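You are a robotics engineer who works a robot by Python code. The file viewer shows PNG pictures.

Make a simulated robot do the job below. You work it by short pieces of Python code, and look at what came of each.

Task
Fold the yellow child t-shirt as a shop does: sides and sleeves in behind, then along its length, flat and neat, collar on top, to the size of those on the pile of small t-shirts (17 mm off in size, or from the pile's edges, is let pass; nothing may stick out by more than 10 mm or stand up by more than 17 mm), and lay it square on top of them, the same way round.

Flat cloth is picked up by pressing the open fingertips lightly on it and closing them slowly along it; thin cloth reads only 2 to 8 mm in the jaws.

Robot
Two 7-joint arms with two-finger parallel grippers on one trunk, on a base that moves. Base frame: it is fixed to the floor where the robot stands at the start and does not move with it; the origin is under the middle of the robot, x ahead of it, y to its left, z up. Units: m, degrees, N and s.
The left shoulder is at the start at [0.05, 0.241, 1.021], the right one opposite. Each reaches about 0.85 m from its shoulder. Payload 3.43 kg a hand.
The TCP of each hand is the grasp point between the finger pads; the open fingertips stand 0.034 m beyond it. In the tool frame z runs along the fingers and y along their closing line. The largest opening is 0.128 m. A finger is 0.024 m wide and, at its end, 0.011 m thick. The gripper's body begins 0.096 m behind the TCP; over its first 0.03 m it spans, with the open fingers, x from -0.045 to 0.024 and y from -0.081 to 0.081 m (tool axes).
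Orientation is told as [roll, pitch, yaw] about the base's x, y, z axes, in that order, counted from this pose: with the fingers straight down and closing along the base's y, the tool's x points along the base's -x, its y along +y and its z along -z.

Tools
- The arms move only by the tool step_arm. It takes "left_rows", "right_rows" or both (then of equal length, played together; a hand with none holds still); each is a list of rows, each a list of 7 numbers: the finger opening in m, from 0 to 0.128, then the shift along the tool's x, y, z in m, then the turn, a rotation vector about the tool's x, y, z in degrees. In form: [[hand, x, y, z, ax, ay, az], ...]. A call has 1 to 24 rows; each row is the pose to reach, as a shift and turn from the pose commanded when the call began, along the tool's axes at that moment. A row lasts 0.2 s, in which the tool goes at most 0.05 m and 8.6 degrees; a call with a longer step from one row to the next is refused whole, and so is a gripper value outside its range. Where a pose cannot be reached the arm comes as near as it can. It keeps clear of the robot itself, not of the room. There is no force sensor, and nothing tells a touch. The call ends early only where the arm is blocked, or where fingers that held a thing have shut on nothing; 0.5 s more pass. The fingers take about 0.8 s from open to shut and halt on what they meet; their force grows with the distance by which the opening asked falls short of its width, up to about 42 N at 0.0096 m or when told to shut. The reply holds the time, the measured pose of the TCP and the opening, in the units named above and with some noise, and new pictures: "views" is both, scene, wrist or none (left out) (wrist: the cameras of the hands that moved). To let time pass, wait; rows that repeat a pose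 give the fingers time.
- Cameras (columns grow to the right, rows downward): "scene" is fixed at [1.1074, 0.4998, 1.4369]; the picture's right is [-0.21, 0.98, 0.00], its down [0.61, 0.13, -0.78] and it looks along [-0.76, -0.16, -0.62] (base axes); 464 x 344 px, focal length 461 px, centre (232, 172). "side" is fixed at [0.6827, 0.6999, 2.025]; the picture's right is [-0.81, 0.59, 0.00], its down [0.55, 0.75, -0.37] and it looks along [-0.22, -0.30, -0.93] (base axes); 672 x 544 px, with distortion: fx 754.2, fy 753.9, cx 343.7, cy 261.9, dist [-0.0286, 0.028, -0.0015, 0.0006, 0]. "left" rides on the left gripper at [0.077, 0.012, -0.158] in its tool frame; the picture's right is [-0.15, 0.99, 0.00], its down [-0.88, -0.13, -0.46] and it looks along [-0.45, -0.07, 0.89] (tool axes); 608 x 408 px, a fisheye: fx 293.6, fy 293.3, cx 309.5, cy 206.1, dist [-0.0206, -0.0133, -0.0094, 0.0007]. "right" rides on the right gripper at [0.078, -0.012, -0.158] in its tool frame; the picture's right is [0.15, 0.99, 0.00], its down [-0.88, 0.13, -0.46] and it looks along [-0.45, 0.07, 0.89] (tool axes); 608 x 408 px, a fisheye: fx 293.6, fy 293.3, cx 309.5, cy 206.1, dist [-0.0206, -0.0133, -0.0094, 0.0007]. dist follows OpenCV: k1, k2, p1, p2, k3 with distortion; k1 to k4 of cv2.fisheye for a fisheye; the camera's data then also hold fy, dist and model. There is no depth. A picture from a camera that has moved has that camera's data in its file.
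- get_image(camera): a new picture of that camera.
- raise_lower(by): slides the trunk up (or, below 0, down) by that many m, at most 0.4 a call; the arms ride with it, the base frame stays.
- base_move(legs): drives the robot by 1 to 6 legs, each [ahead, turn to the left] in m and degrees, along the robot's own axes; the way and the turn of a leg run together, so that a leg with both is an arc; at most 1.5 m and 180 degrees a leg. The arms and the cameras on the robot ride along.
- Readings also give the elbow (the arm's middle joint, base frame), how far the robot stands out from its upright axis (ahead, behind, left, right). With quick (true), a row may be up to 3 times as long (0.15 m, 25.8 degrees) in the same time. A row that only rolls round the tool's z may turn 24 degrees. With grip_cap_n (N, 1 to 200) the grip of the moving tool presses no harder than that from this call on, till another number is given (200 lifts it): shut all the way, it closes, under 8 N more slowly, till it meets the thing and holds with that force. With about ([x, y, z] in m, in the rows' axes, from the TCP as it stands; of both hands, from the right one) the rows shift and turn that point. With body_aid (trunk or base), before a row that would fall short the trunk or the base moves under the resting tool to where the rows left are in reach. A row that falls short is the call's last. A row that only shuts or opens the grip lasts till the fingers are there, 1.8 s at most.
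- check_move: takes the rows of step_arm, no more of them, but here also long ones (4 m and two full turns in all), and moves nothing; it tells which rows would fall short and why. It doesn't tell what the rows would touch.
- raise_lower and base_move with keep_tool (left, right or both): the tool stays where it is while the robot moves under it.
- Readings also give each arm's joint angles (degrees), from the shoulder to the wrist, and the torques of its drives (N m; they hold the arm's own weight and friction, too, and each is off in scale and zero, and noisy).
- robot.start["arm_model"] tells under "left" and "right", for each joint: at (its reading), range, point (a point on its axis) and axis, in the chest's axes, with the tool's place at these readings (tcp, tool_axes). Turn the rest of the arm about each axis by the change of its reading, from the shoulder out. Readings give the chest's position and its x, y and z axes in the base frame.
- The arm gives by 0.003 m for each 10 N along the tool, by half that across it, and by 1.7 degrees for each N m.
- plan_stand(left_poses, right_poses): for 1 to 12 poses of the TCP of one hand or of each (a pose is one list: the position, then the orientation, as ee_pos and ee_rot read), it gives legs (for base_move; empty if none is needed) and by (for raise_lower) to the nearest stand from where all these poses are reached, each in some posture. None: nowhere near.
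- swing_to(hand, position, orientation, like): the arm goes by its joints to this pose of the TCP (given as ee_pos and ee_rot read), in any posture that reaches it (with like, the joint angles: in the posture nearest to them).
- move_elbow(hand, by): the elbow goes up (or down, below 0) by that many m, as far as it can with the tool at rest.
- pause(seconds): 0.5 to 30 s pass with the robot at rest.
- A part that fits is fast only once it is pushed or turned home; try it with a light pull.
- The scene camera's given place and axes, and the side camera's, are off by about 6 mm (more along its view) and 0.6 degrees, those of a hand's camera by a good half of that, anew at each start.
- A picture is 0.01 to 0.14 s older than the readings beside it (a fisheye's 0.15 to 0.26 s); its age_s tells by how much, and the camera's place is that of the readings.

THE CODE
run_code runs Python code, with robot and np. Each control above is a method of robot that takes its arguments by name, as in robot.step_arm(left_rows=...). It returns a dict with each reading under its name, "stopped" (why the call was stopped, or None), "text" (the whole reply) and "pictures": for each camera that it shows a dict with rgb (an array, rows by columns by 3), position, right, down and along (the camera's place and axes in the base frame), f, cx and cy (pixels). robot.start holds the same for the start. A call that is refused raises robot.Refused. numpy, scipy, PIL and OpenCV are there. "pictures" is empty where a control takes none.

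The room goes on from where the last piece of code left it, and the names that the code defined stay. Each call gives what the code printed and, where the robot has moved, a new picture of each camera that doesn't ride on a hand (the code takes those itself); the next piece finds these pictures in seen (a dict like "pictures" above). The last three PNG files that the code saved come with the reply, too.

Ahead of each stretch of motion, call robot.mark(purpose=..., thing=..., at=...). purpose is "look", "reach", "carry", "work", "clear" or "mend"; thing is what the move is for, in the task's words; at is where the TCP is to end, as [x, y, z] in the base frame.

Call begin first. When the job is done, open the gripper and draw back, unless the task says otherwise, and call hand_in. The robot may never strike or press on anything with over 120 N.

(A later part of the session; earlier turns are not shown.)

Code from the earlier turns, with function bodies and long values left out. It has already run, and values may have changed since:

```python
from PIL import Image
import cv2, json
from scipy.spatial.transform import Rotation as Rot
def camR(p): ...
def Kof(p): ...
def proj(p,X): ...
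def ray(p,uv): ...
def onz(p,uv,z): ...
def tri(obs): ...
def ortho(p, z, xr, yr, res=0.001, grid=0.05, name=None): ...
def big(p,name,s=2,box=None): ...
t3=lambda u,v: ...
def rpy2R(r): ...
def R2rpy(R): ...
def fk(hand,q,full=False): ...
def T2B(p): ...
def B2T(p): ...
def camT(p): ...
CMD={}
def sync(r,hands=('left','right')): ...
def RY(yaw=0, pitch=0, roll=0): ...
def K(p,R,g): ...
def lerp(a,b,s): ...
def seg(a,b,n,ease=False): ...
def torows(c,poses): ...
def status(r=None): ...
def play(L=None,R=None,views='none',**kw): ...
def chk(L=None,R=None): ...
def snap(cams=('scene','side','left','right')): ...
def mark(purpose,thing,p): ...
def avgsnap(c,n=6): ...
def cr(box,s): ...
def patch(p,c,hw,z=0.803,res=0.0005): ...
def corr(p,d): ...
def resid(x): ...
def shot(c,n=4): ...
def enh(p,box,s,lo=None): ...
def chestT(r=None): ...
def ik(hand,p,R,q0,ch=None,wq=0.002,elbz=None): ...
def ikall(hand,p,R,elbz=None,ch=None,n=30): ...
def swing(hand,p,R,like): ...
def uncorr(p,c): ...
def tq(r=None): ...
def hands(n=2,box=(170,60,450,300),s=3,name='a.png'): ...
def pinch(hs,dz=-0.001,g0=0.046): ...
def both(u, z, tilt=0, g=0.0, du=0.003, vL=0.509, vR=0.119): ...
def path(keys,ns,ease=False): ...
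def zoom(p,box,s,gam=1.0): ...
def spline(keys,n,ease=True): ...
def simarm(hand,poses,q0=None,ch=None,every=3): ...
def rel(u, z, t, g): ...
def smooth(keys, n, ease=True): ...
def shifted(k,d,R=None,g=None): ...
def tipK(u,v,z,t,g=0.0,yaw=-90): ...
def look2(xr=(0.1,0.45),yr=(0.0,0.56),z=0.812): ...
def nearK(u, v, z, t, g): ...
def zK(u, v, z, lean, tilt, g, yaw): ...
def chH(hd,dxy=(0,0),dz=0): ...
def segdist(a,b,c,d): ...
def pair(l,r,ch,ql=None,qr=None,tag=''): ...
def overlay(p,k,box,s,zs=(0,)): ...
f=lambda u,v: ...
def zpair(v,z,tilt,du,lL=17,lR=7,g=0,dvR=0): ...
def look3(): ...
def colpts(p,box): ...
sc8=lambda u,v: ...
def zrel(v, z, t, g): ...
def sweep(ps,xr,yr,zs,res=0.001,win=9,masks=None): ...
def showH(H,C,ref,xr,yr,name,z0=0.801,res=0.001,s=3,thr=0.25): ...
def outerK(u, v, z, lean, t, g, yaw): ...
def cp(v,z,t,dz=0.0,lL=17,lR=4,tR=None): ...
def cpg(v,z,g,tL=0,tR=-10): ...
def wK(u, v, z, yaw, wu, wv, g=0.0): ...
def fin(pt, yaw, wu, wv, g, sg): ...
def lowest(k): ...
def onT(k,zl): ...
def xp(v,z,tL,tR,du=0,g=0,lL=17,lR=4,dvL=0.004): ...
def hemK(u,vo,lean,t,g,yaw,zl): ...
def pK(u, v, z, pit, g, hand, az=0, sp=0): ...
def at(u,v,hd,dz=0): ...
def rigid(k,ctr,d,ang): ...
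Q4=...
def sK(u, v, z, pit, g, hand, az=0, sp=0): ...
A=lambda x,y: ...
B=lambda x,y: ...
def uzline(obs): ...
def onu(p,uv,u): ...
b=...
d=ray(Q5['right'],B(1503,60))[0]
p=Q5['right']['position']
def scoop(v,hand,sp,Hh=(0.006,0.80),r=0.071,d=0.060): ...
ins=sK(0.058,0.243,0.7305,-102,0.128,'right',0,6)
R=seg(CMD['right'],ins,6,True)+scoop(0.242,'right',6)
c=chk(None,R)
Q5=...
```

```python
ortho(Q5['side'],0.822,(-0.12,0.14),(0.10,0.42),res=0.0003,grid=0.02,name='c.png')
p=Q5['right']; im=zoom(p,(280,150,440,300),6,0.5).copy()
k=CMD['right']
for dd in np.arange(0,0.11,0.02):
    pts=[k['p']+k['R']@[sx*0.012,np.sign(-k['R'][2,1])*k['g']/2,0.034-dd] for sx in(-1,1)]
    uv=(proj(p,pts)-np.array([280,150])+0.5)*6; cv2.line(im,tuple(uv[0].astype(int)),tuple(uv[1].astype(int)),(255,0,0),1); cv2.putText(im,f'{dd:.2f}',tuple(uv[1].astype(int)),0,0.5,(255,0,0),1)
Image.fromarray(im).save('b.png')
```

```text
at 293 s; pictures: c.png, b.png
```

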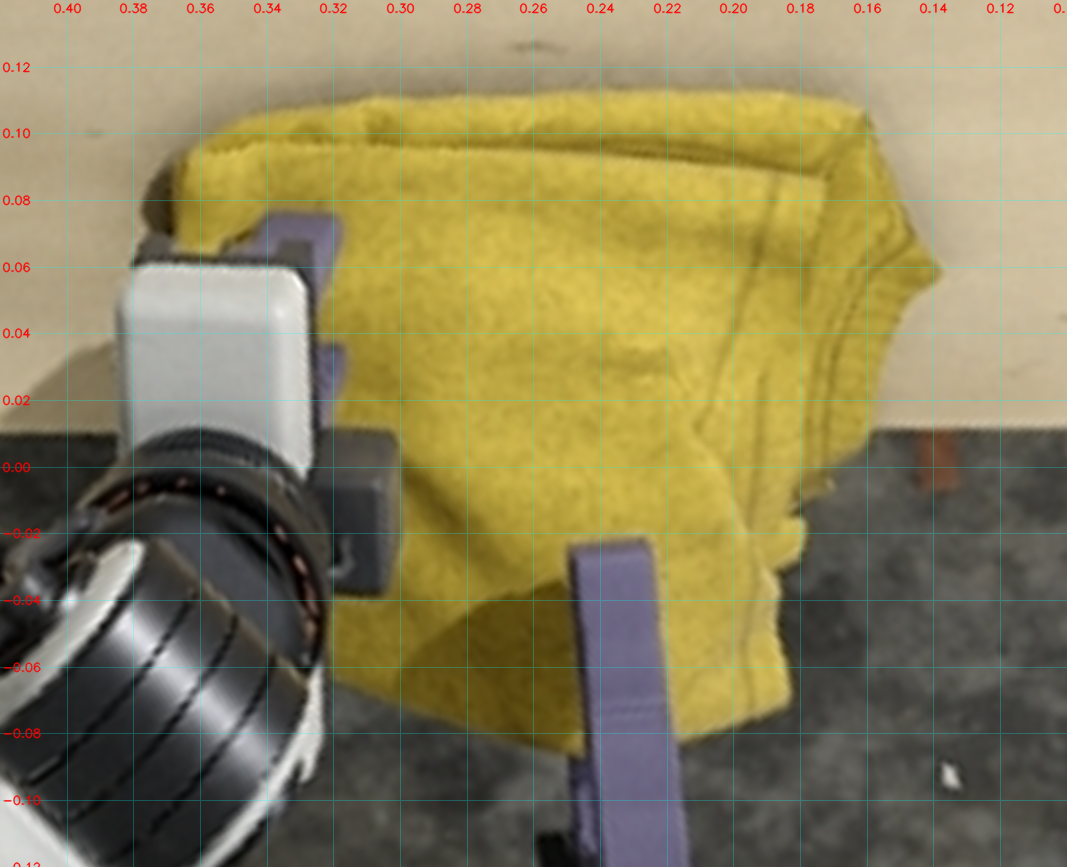

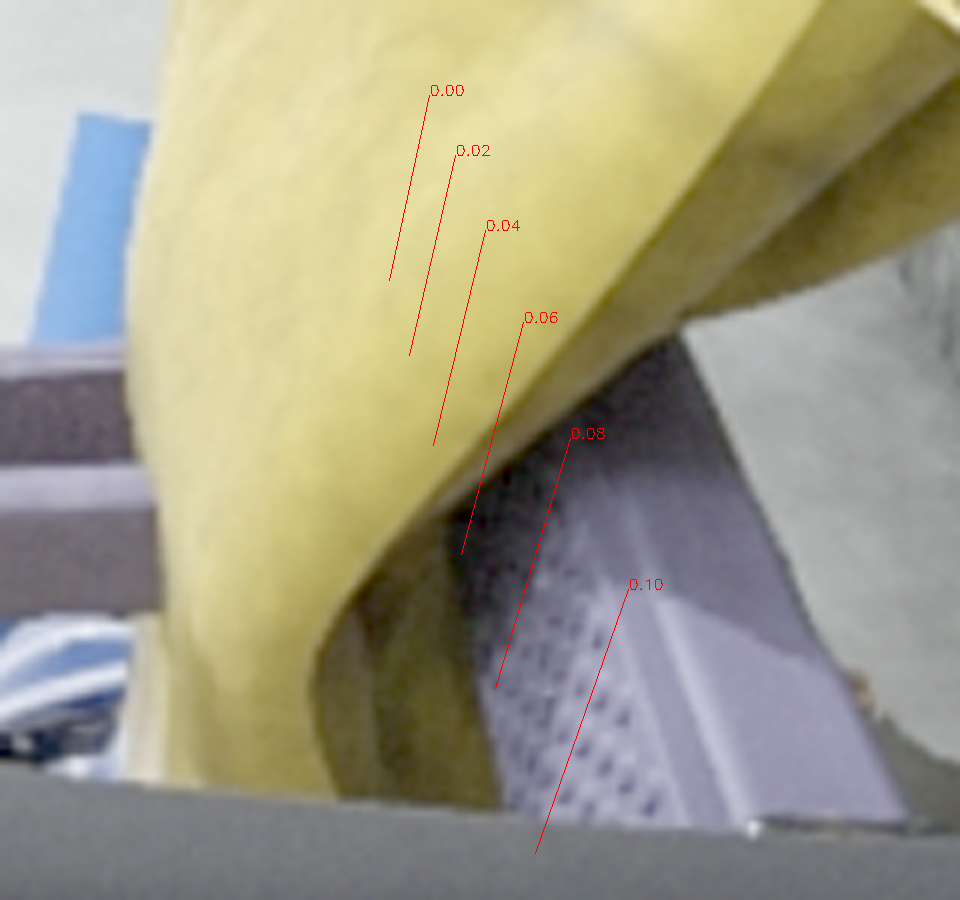

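```python
R=seg(CMD['right'],sK(-0.023,0.241,0.803,-91,0.044,'right',0,6),3,True)
r=play(None,R); status()
Q5={c:shot(c,4) for c in ['left','right','side','scene']}
ortho(Q5['side'],0.822,(-0.12,0.14),(0.10,0.42),res=0.0003,grid=0.02,name='c.png')
def padview(p,k,box=(250,60,500,300),s=4,gam=0.5):
    im=zoom(p,box,s,gam).copy()
    for dd in np.arange(0,0.11,0.02):
        pts=[k['p']+k['R']@[sx*0.012,np.sign(-k['R'][2,1])*k['g']/2,0.034-dd] for sx in(-1,1)]
        uv=(proj(p,pts)-np.array(box[:2])+0.5)*s; cv2.line(im,tuple(uv[0].astype(int)),tuple(uv[1].astype(int)),(255,0,0),1); cv2.putText(im,f'{dd:.2f}',tuple(uv[1].astype(int)),0,0.5,(255,0,0),1)
    return im
Image.fromarray(padview(Q5['right'],CMD['right'])).save('b.png')
```

```text
left T [0.0486 0.3339 0.8464] err [-0.  -0.1 -0.8] rpy [  3.  -12.1 -88.7] w 0.0281 q [92.6, 11.5, -87.6, 54.1, 97.0, -83.4, -46.2] elb [-0.1998  0.5701  1.056 ]
right T [-0.0569  0.2379  0.8247] err [0.3 0.5 0.3] rpy [-91.2   0.1  95.9] w 0.0442 q [59.3, 26.6, -106.1, 117.4, -39.4, -93.5, 11.1] elb [-0.2603 -0.0766  0.891 ]
t 294.0 base T [-0.5571  0.2833] 0.7 chest z 1.0414 out [0.66, 0.28, 0.35, 0.42] stopped None
at 294 s; pictures: scene, side, c.png, b.png
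```

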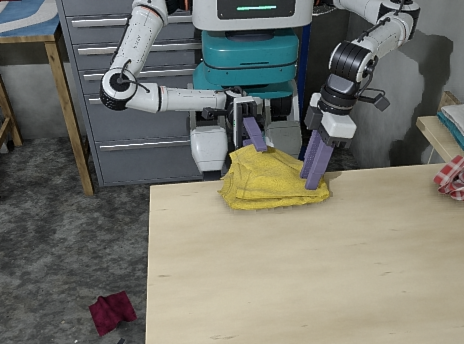

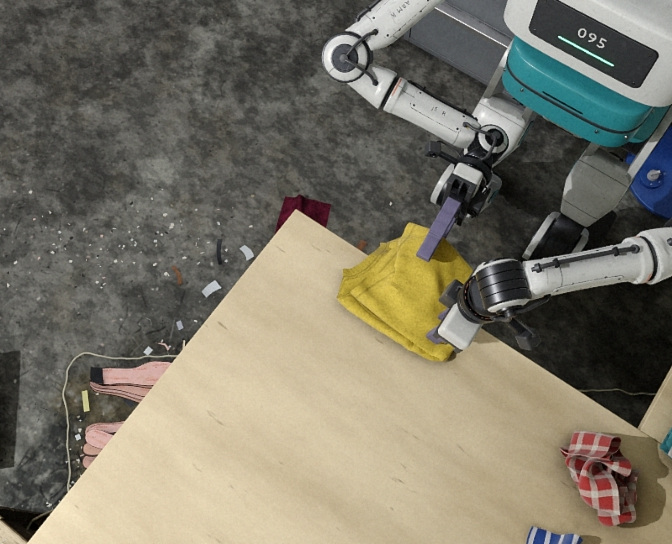

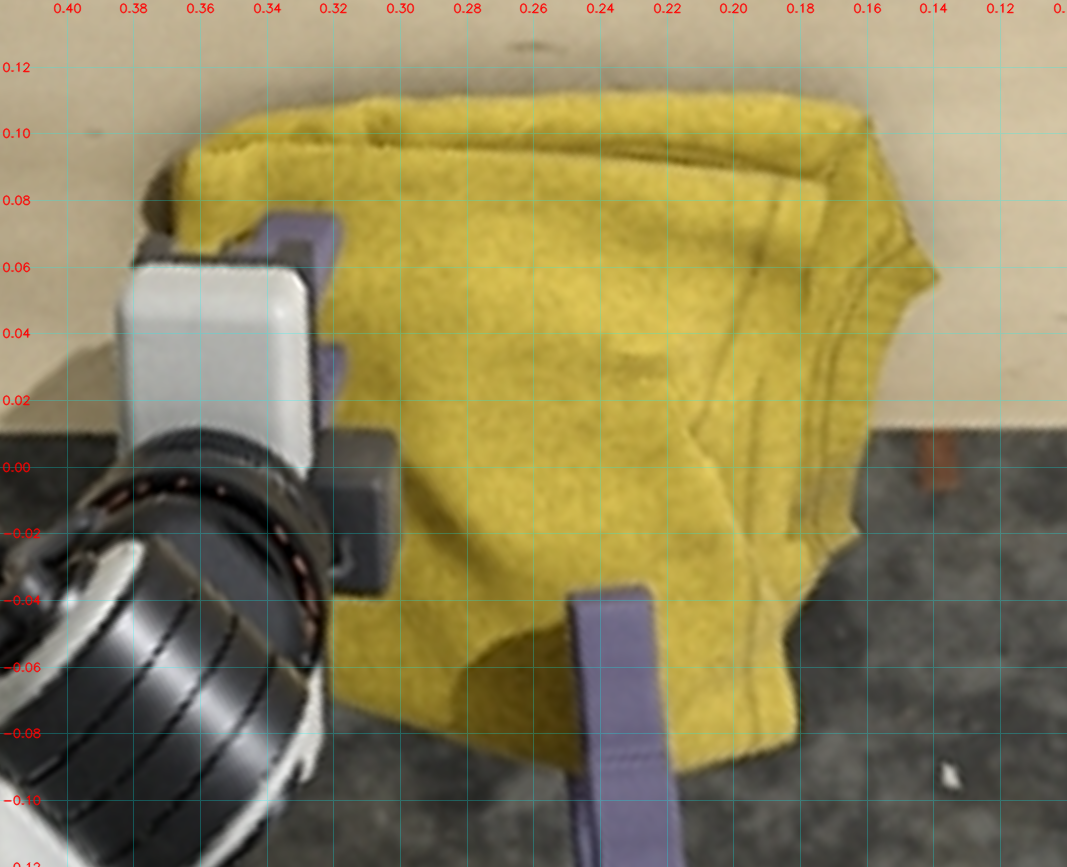

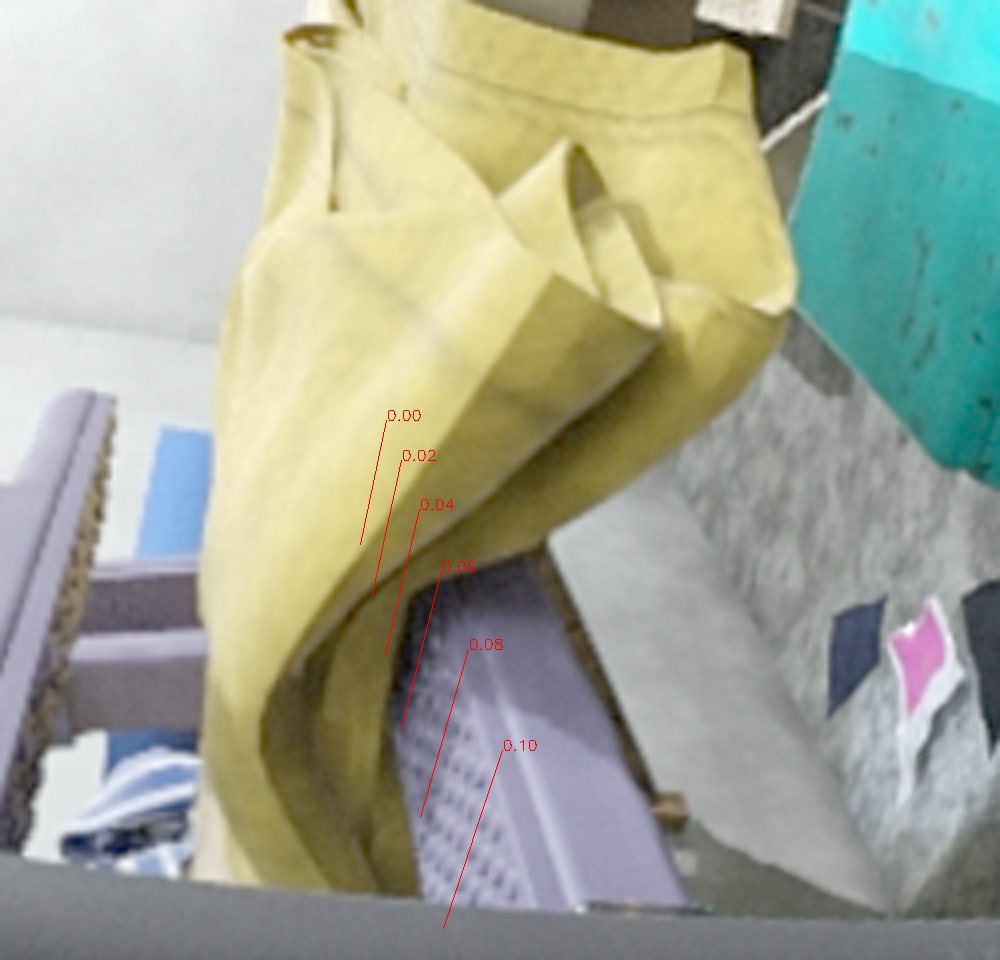

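```python
R=[sK(-0.023,0.241,0.803,-90.5,g,'right',0,6) for g in (0.034,0.024,0.014,0.007)]
R+=[shifted(R[-1],[0,0,0],g=0.0)]*3
mark('reach','hanging edge of the folded yellow t-shirt',R[-1]['p'])
r=play(None,R,grip_cap_n=10); status()
a=shifted(CMD['left'],[-0.005,0.005,0.05]); b=sK(-0.045,0.365,0.875,-45,0.06,'left',0,10); b2=sK(-0.085,0.36,0.77,-80,0.10,'left',0,8); c_=sK(-0.075,0.342,0.725,-98,0.128,'left',0,6)
L=seg(CMD['left'],a,2)+seg(a,b,6)+seg(b,b2,5)+seg(b2,c_,3)
c=chk(L)
if 'every row is in reach' in c['text']:
    mark('reach','fold end of the folded yellow t-shirt',L[-1]['p'])
    r=play(L); status()
    Q5={c:shot(c,4) for c in ['left','right','side','scene']}
    ortho(Q5['side'],0.822,(-0.12,0.14),(0.10,0.42),res=0.0003,grid=0.02,name='c.png')
    Image.fromarray(np.hstack([padview(Q5['left'],CMD['left'],(160,20,460,300),3,0.6),zoom(Q5['right'],(200,20,500,300),3,0.6)])).save('b.png')
```

```text
left T [0.0486 0.3339 0.8464] err [-0.  -0.1 -0.8] rpy [  3.  -12.1 -88.7] w 0.0281 q [92.6, 11.5, -87.6, 54.1, 97.0, -83.3, -46.2] elb [-0.1998  0.5701  1.056 ]
right T [-0.0571  0.2383  0.8065] err [-0.3  0.8  0.3] rpy [-90.4   0.   96. ] w 0.0102 q [58.4, 26.0, -107.5, 115.2, -40.0, -93.0, 13.3] elb [-0.2615 -0.0741  0.886 ]
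t 297.5 base T [-0.5571  0.2833] 0.7 chest z 1.0418 out [0.66, 0.28, 0.35, 0.42] stopped None
every row is in reach
left T [-0.1178  0.3448  0.7821] err [-0.4 -0.8 -1.6] rpy [ 98.2   0.6 -95.8] w 0.1277 q [57.5, 22.2, -122.7, 113.7, -51.9, -106.8, 19.9] elb [-0.2656  0.6283  0.875 ]
right T [-0.0569  0.2382  0.806 ] err [-0.1  0.8 -0.2] rpy [-90.4   0.   96. ] w 0.0102 q [58.4, 26.1, -107.5, 115.2, -40.0, -92.9, 13.3] elb [-0.2615 -0.0741  0.886 ]
t 301.2 base T [-0.5571  0.2833] 0.7 chest z 1.0413 out [0.53, 0.28, 0.41, 0.42] stopped None
at 301 s; pictures: scene, side, c.png, b.png
```

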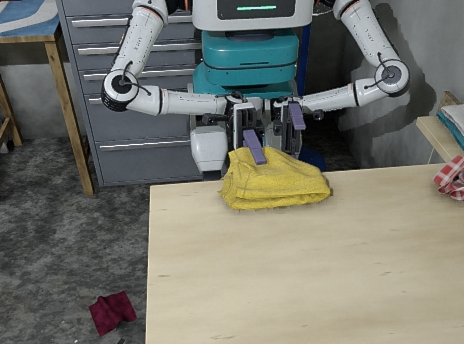

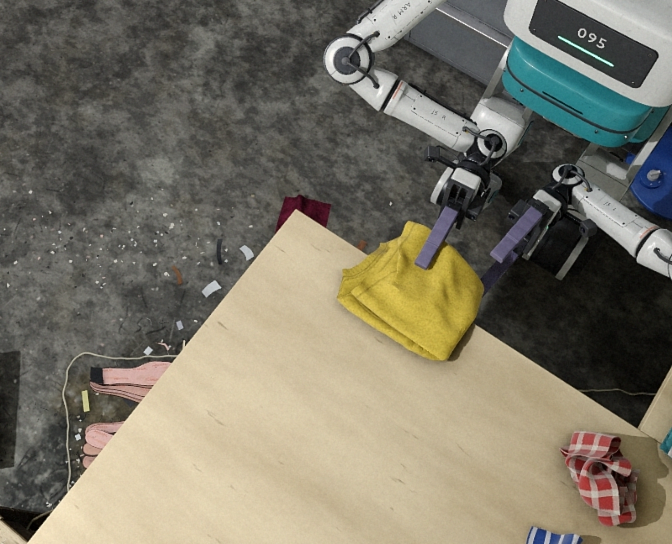

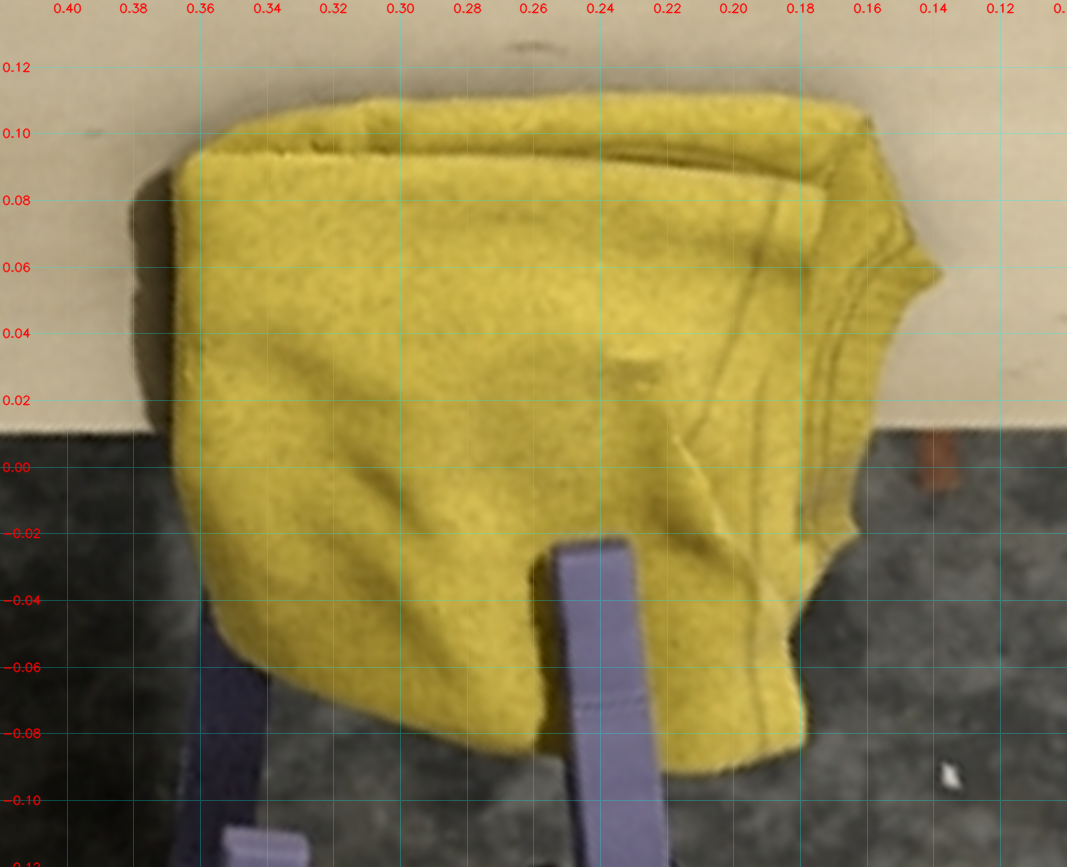

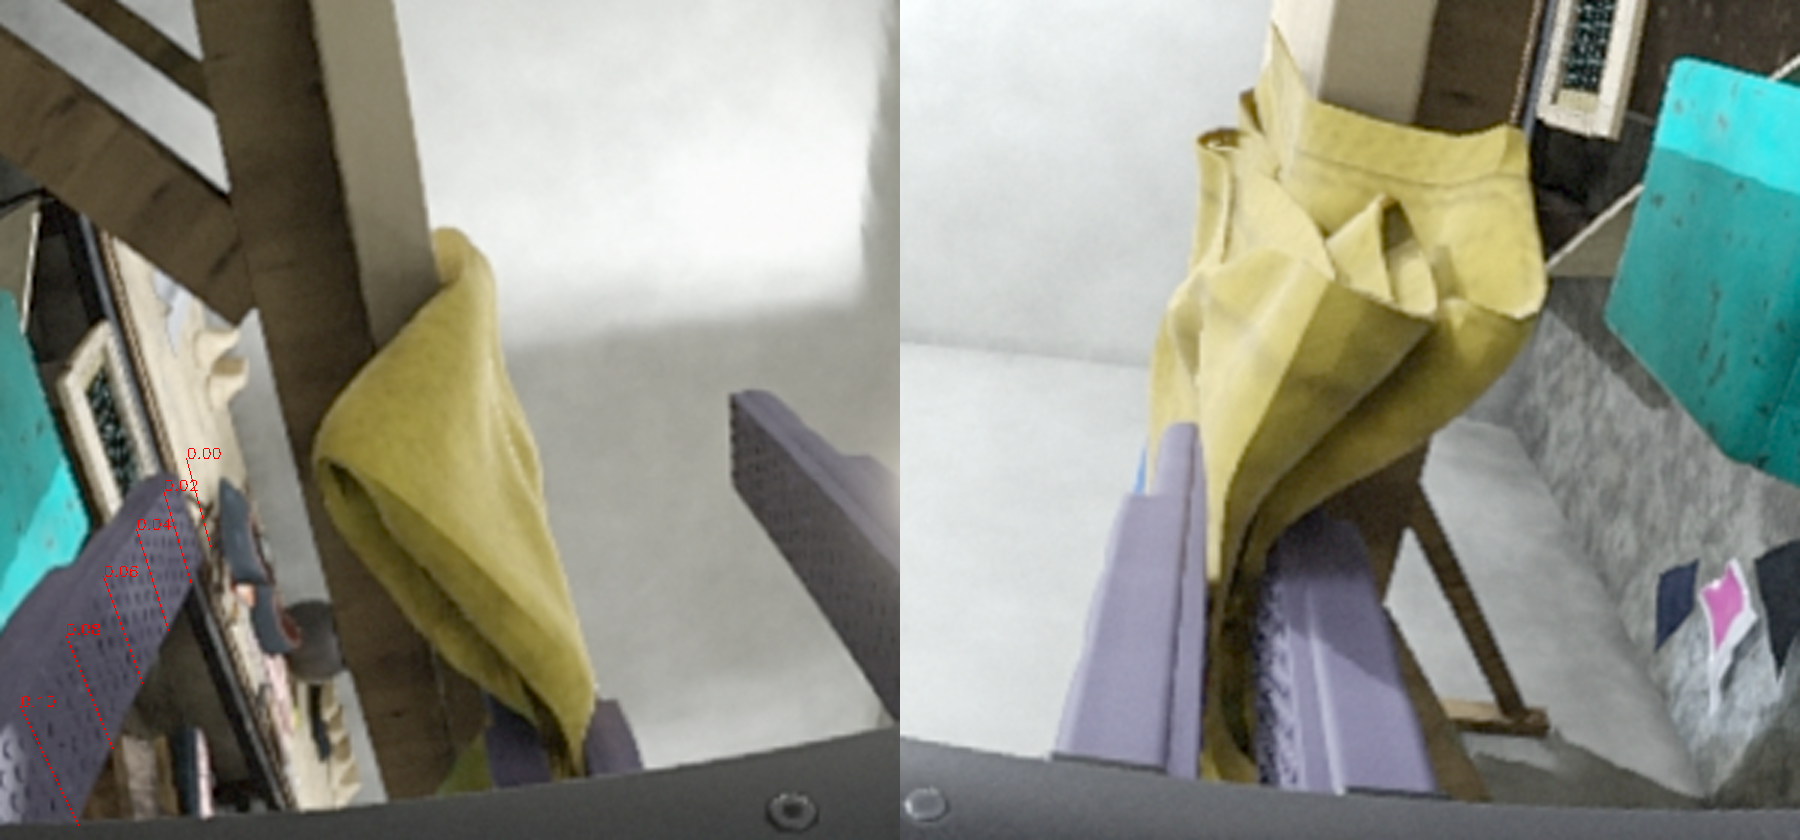

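```python
X,e=tri([(Q5['left'],np.array([160+325/3,20+460/3])),(Q5['side'],proj(Q5['side'],[[-0.055,0.352,0.822]])[0])]); print(X,e)
keys=[sK(-0.006,0.336,0.742,-98,0.115,'left',0,6),sK(-0.004,0.336,0.764,-98,0.09,'left',0,6),sK(-0.013,0.337,0.783,-95,0.068,'left',0,6),sK(-0.021,0.338,0.803,-91,0.044,'left',0,6)]
L=[];a=CMD['left']
for k,n in zip(keys,[4,2,2,2]): L+=seg(a,k,n); a=k
c=chk(L)
if 'every row is in reach' in c['text']:
    r=play(L); status()
    Q5={c:shot(c,4) for c in ['left','side']}
    ortho(Q5['side'],0.822,(-0.12,0.14),(0.10,0.42),res=0.0003,grid=0.02,name='c.png')
    Image.fromarray(padview(Q5['left'],CMD['left'],(160,60,420,300),4,0.6)).save('b.png')
```

```text
[-0.0808  0.3487  0.7587] [array([-0.1, -0.3]), array([-0.1, -0.1])]
every row is in reach
left T [-0.0548  0.3414  0.8226] err [ 0.4 -0.2 -1.8] rpy [ 90.9   0.  -96.1] w 0.0446 q [60.1, 28.1, -107.0, 117.7, -39.3, -91.9, 12.6] elb [-0.2658  0.6558  0.897 ]
right T [-0.0569  0.238   0.8062] err [-0.1  0.6 -0. ] rpy [-90.4   0.   96. ] w 0.0102 q [58.3, 26.1, -107.5, 115.0, -40.1, -92.9, 13.4] elb [-0.2625 -0.0737  0.887 ]
t 304.3 base T [-0.5571  0.2833] 0.7 chest z 1.0424 out [0.54, 0.28, 0.43, 0.42] stopped None
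at 304 s; pictures: scene, side, c.png, b.png
```

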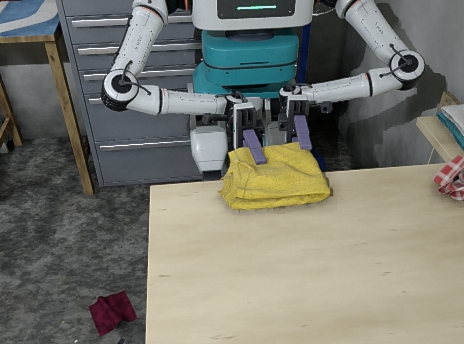

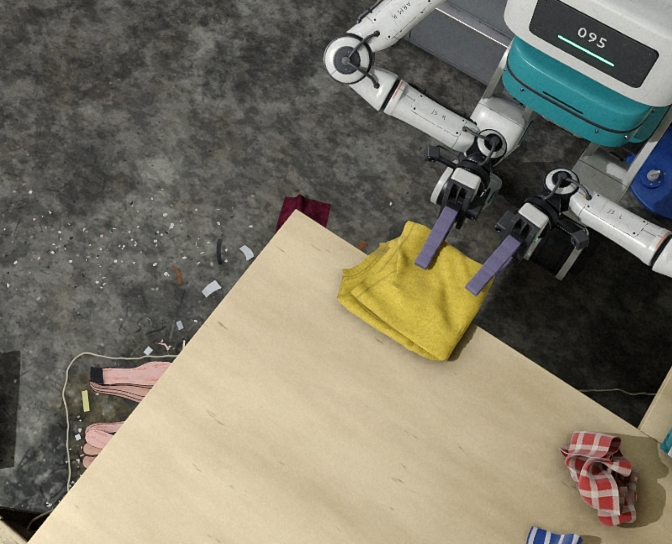

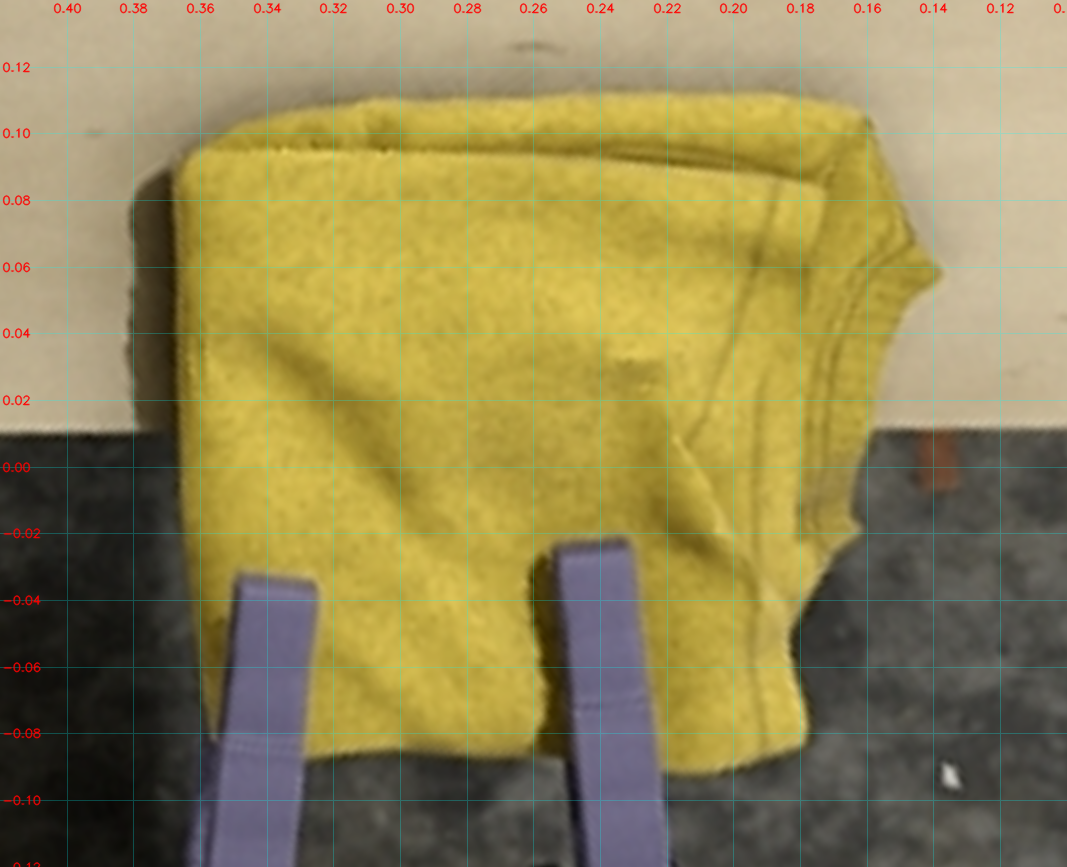

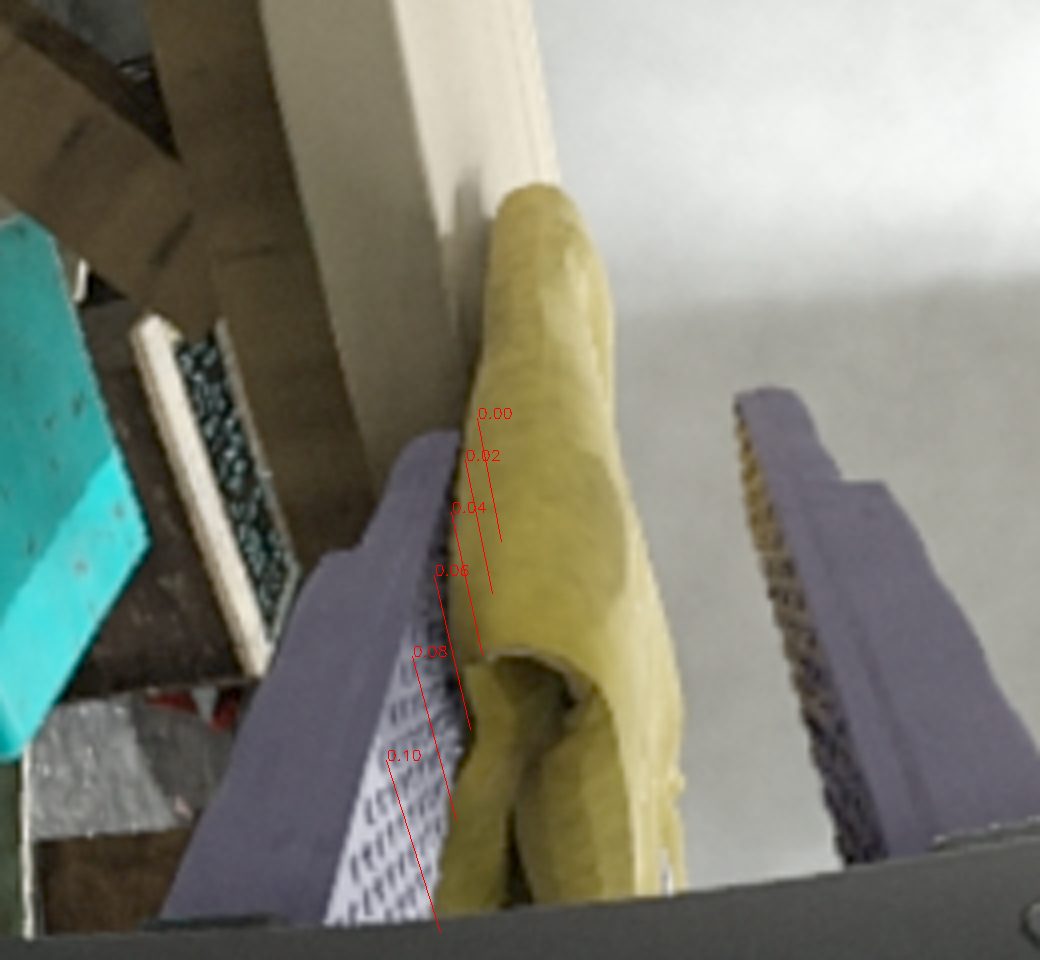

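```python
L=[sK(-0.021,0.338+0.001*i,0.803,-90.5,g,'left',0,6) for i,g in enumerate((0.034,0.024,0.014,0.008))]
L+=[shifted(L[-1],[0,0,0],g=0.0)]*3
mark('reach','fold end of the folded yellow t-shirt',L[-1]['p'])
r=play(L,None,grip_cap_n=10); status()
def two(u,z,pit,g=0.0,dv=0.0): return pK(u+0.001,0.342+dv,z,pit,g,'left',0,6),pK(u-0.001,0.241+dv,z,pit,g,'right',0,6)
keys=[two(-0.026,0.845,-62),two(-0.038,0.882,-32),two(-0.055,0.902,-6)]
L,R=path(keys,[4,4,4])
c=chk(L,R)
if 'every row is in reach' in c['text']:
    mark('work','folded yellow t-shirt: turn it over',L[-1]['p'])
    r=play(L,R); status()
    Q5={c:shot(c,4) for c in ['left','right','side','scene']}
    Image.fromarray(np.hstack([zoom(Q5['left'],(160,40,460,300),3,0.8),zoom(Q5['right'],(160,40,460,300),3,0.8)])).save('b.png')
    big(Q5['scene'],'a.png',7,(190,90,370,220))
```

```text
left T [-0.0543  0.345   0.8045] err [ 0.6  0.5 -2.2] rpy [ 90.6   0.  -96.1] w 0.0096 q [59.4, 28.1, -108.7, 115.5, -40.3, -91.3, 15.1] elb [-0.2677  0.6565  0.893 ]
right T [-0.0569  0.2381  0.8062] err [-0.   0.7 -0. ] rpy [-90.4   0.   96. ] w 0.0102 q [58.3, 26.1, -107.5, 115.1, -40.0, -92.9, 13.4] elb [-0.2615 -0.0741  0.886 ]
t 307.6 base T [-0.5571  0.2833] 0.7 chest z 1.0419 out [0.54, 0.28, 0.43, 0.42] stopped None
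every row is in reach
left T [-0.0567  0.3456  0.9335] err [ 0.9  0.1 -2.1] rpy [  6.3  -6.1 -90.7] w 0.0079 q [92.9, 21.2, -71.2, 87.4, 88.7, -101.8, -24.6] elb [-0.2118  0.6217  1.064 ]
right T [-0.0596  0.2383  0.9352] err [-0.1  0.9 -0.4] rpy [-6.2 -6.  90.8] w 0.0086 q [93.1, 19.6, -71.0, 87.1, 88.5, -102.2, -22.8] elb [-0.2061 -0.0411  1.065 ]
t 310.7 base T [-0.5571  0.2833] 0.7 chest z 1.0423 out [0.55, 0.28, 0.4, 0.4] stopped None
at 312 s; pictures: scene, side, b.png, a.png
```

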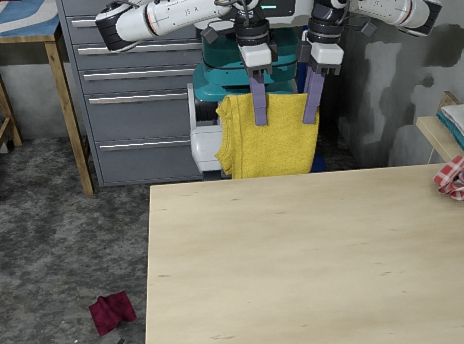

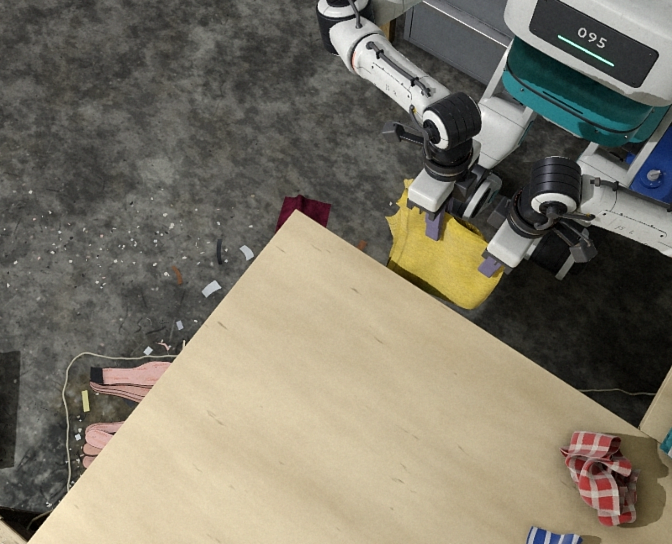

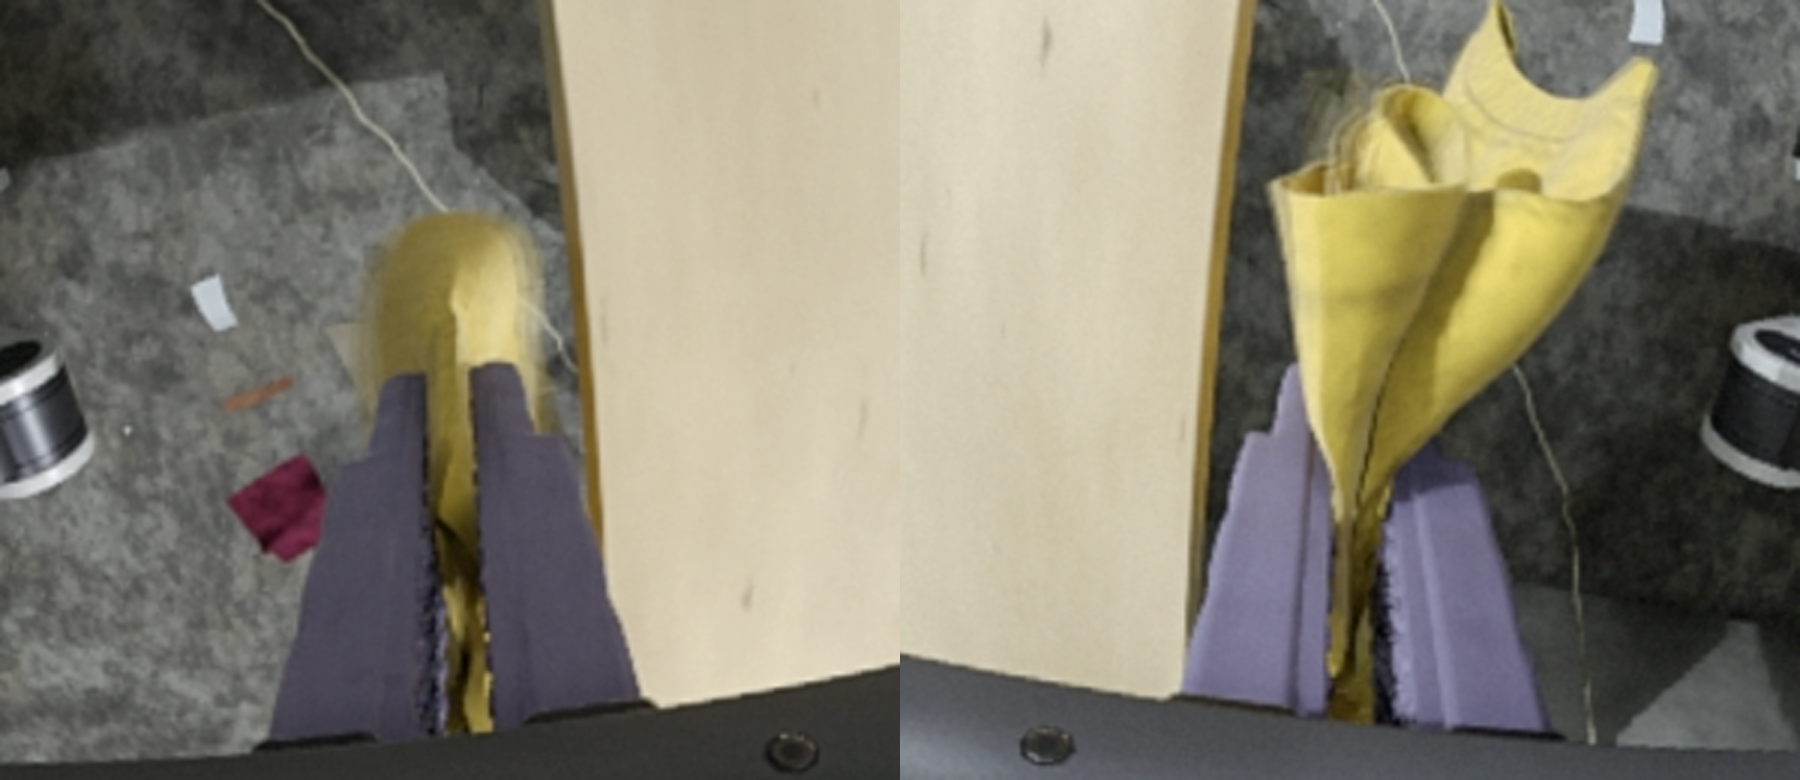

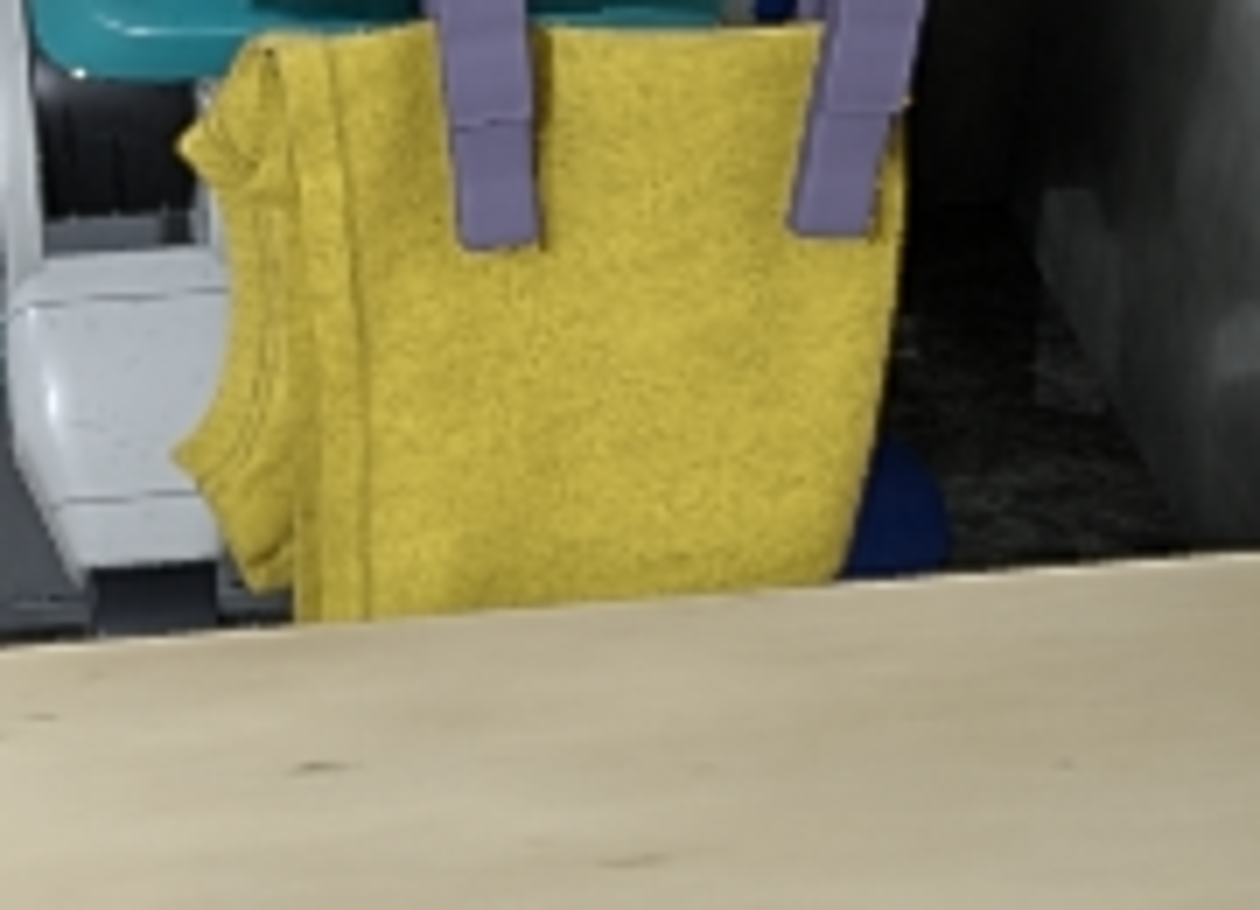

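```python
import inspect
status()
```

```text
left T [-0.0567  0.3456  0.9335] err [ 0.9  0.1 -2.1] rpy [  6.3  -6.1 -90.7] w 0.0079 q [92.9, 21.2, -71.2, 87.4, 88.7, -101.8, -24.6] elb [-0.2118  0.6217  1.064 ]
right T [-0.0596  0.2383  0.9352] err [-0.1  0.9 -0.4] rpy [-6.2 -6.  90.8] w 0.0086 q [93.1, 19.6, -71.0, 87.1, 88.5, -102.2, -22.8] elb [-0.2061 -0.0411  1.065 ]
t 310.7 base T [-0.5571  0.2833] 0.7 chest z 1.0423 out [0.55, 0.28, 0.4, 0.4] stopped None
at 312 s; pictures: none, as the robot has not moved
```

```python
ps=shot('scene');pd=shot('side');pl=shot('left');pr=shot('right')
big(ps,'a.png',3); big(pd,'b.png',2)
Image.fromarray(np.hstack([pl['rgb'],pr['rgb']])).resize((1824,612),Image.BICUBIC).save('c.png')
c0,_=chestT()
ch=at(c0[0]+0.247,c0[1],0.7)
ql=qr=None
for (u,z,pit) in [(-0.055,0.902,-6),(-0.03,0.885,-5),(0.06,0.875,15),(0.15,0.825,30),(0.15,0.815,45),(0.17,0.815,45),(0.15,0.815,60)]:
    l,r=two(u,z,pit); ql,qr=pair(l,r,ch,ql,qr,str((u,z,pit)))
```

```text
(-0.055, 0.902, -6) L [100.  25. -67. 135. 108. -99.  22.] 0.0 R [100.  23. -68. 135. 107. -99.  25.] 0.0 gap 0.157
(-0.03, 0.885, -5) L [ 97.  27. -70. 132. 103. -98.  16.] 0.0 R [ 97.  25. -70. 132. 103. -98.  20.] 0.0 gap 0.157
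(0.06, 0.875, 15) L [  89.   24.  -72.   98.  108. -105.  -11.] 0.0 R [  89.   23.  -72.   98.  108. -105.   -9.] 0.0 gap 0.157
(0.15, 0.825, 30) L [  86.    8.  -77.   51.  106. -114.  -40.] 0.0 R [  86.    8.  -77.   53.  106. -113.  -37.] 0.0 gap 0.156
(0.15, 0.815, 45) L [  96.   -8. -141.   23.  164. -115.  -63.] 0.0112 R [  95.   -8. -140.   23.  164. -115.  -61.] 0.0085 gap 0.165
(0.17, 0.815, 45) L [  95.   -8. -141.   20.  164. -115.  -64.] 0.023 R [  95.   -8. -140.   20.  164. -115.  -62.] 0.0201 gap 0.174
(0.15, 0.815, 60) L [  94.   -3. -134.   31.  164. -115.  -57.] 0.0481 R [  93.   -3. -133.   31.  164. -115.  -55.] 0.0449 gap 0.19
at 313 s; pictures: a.png, b.png, c.png
```

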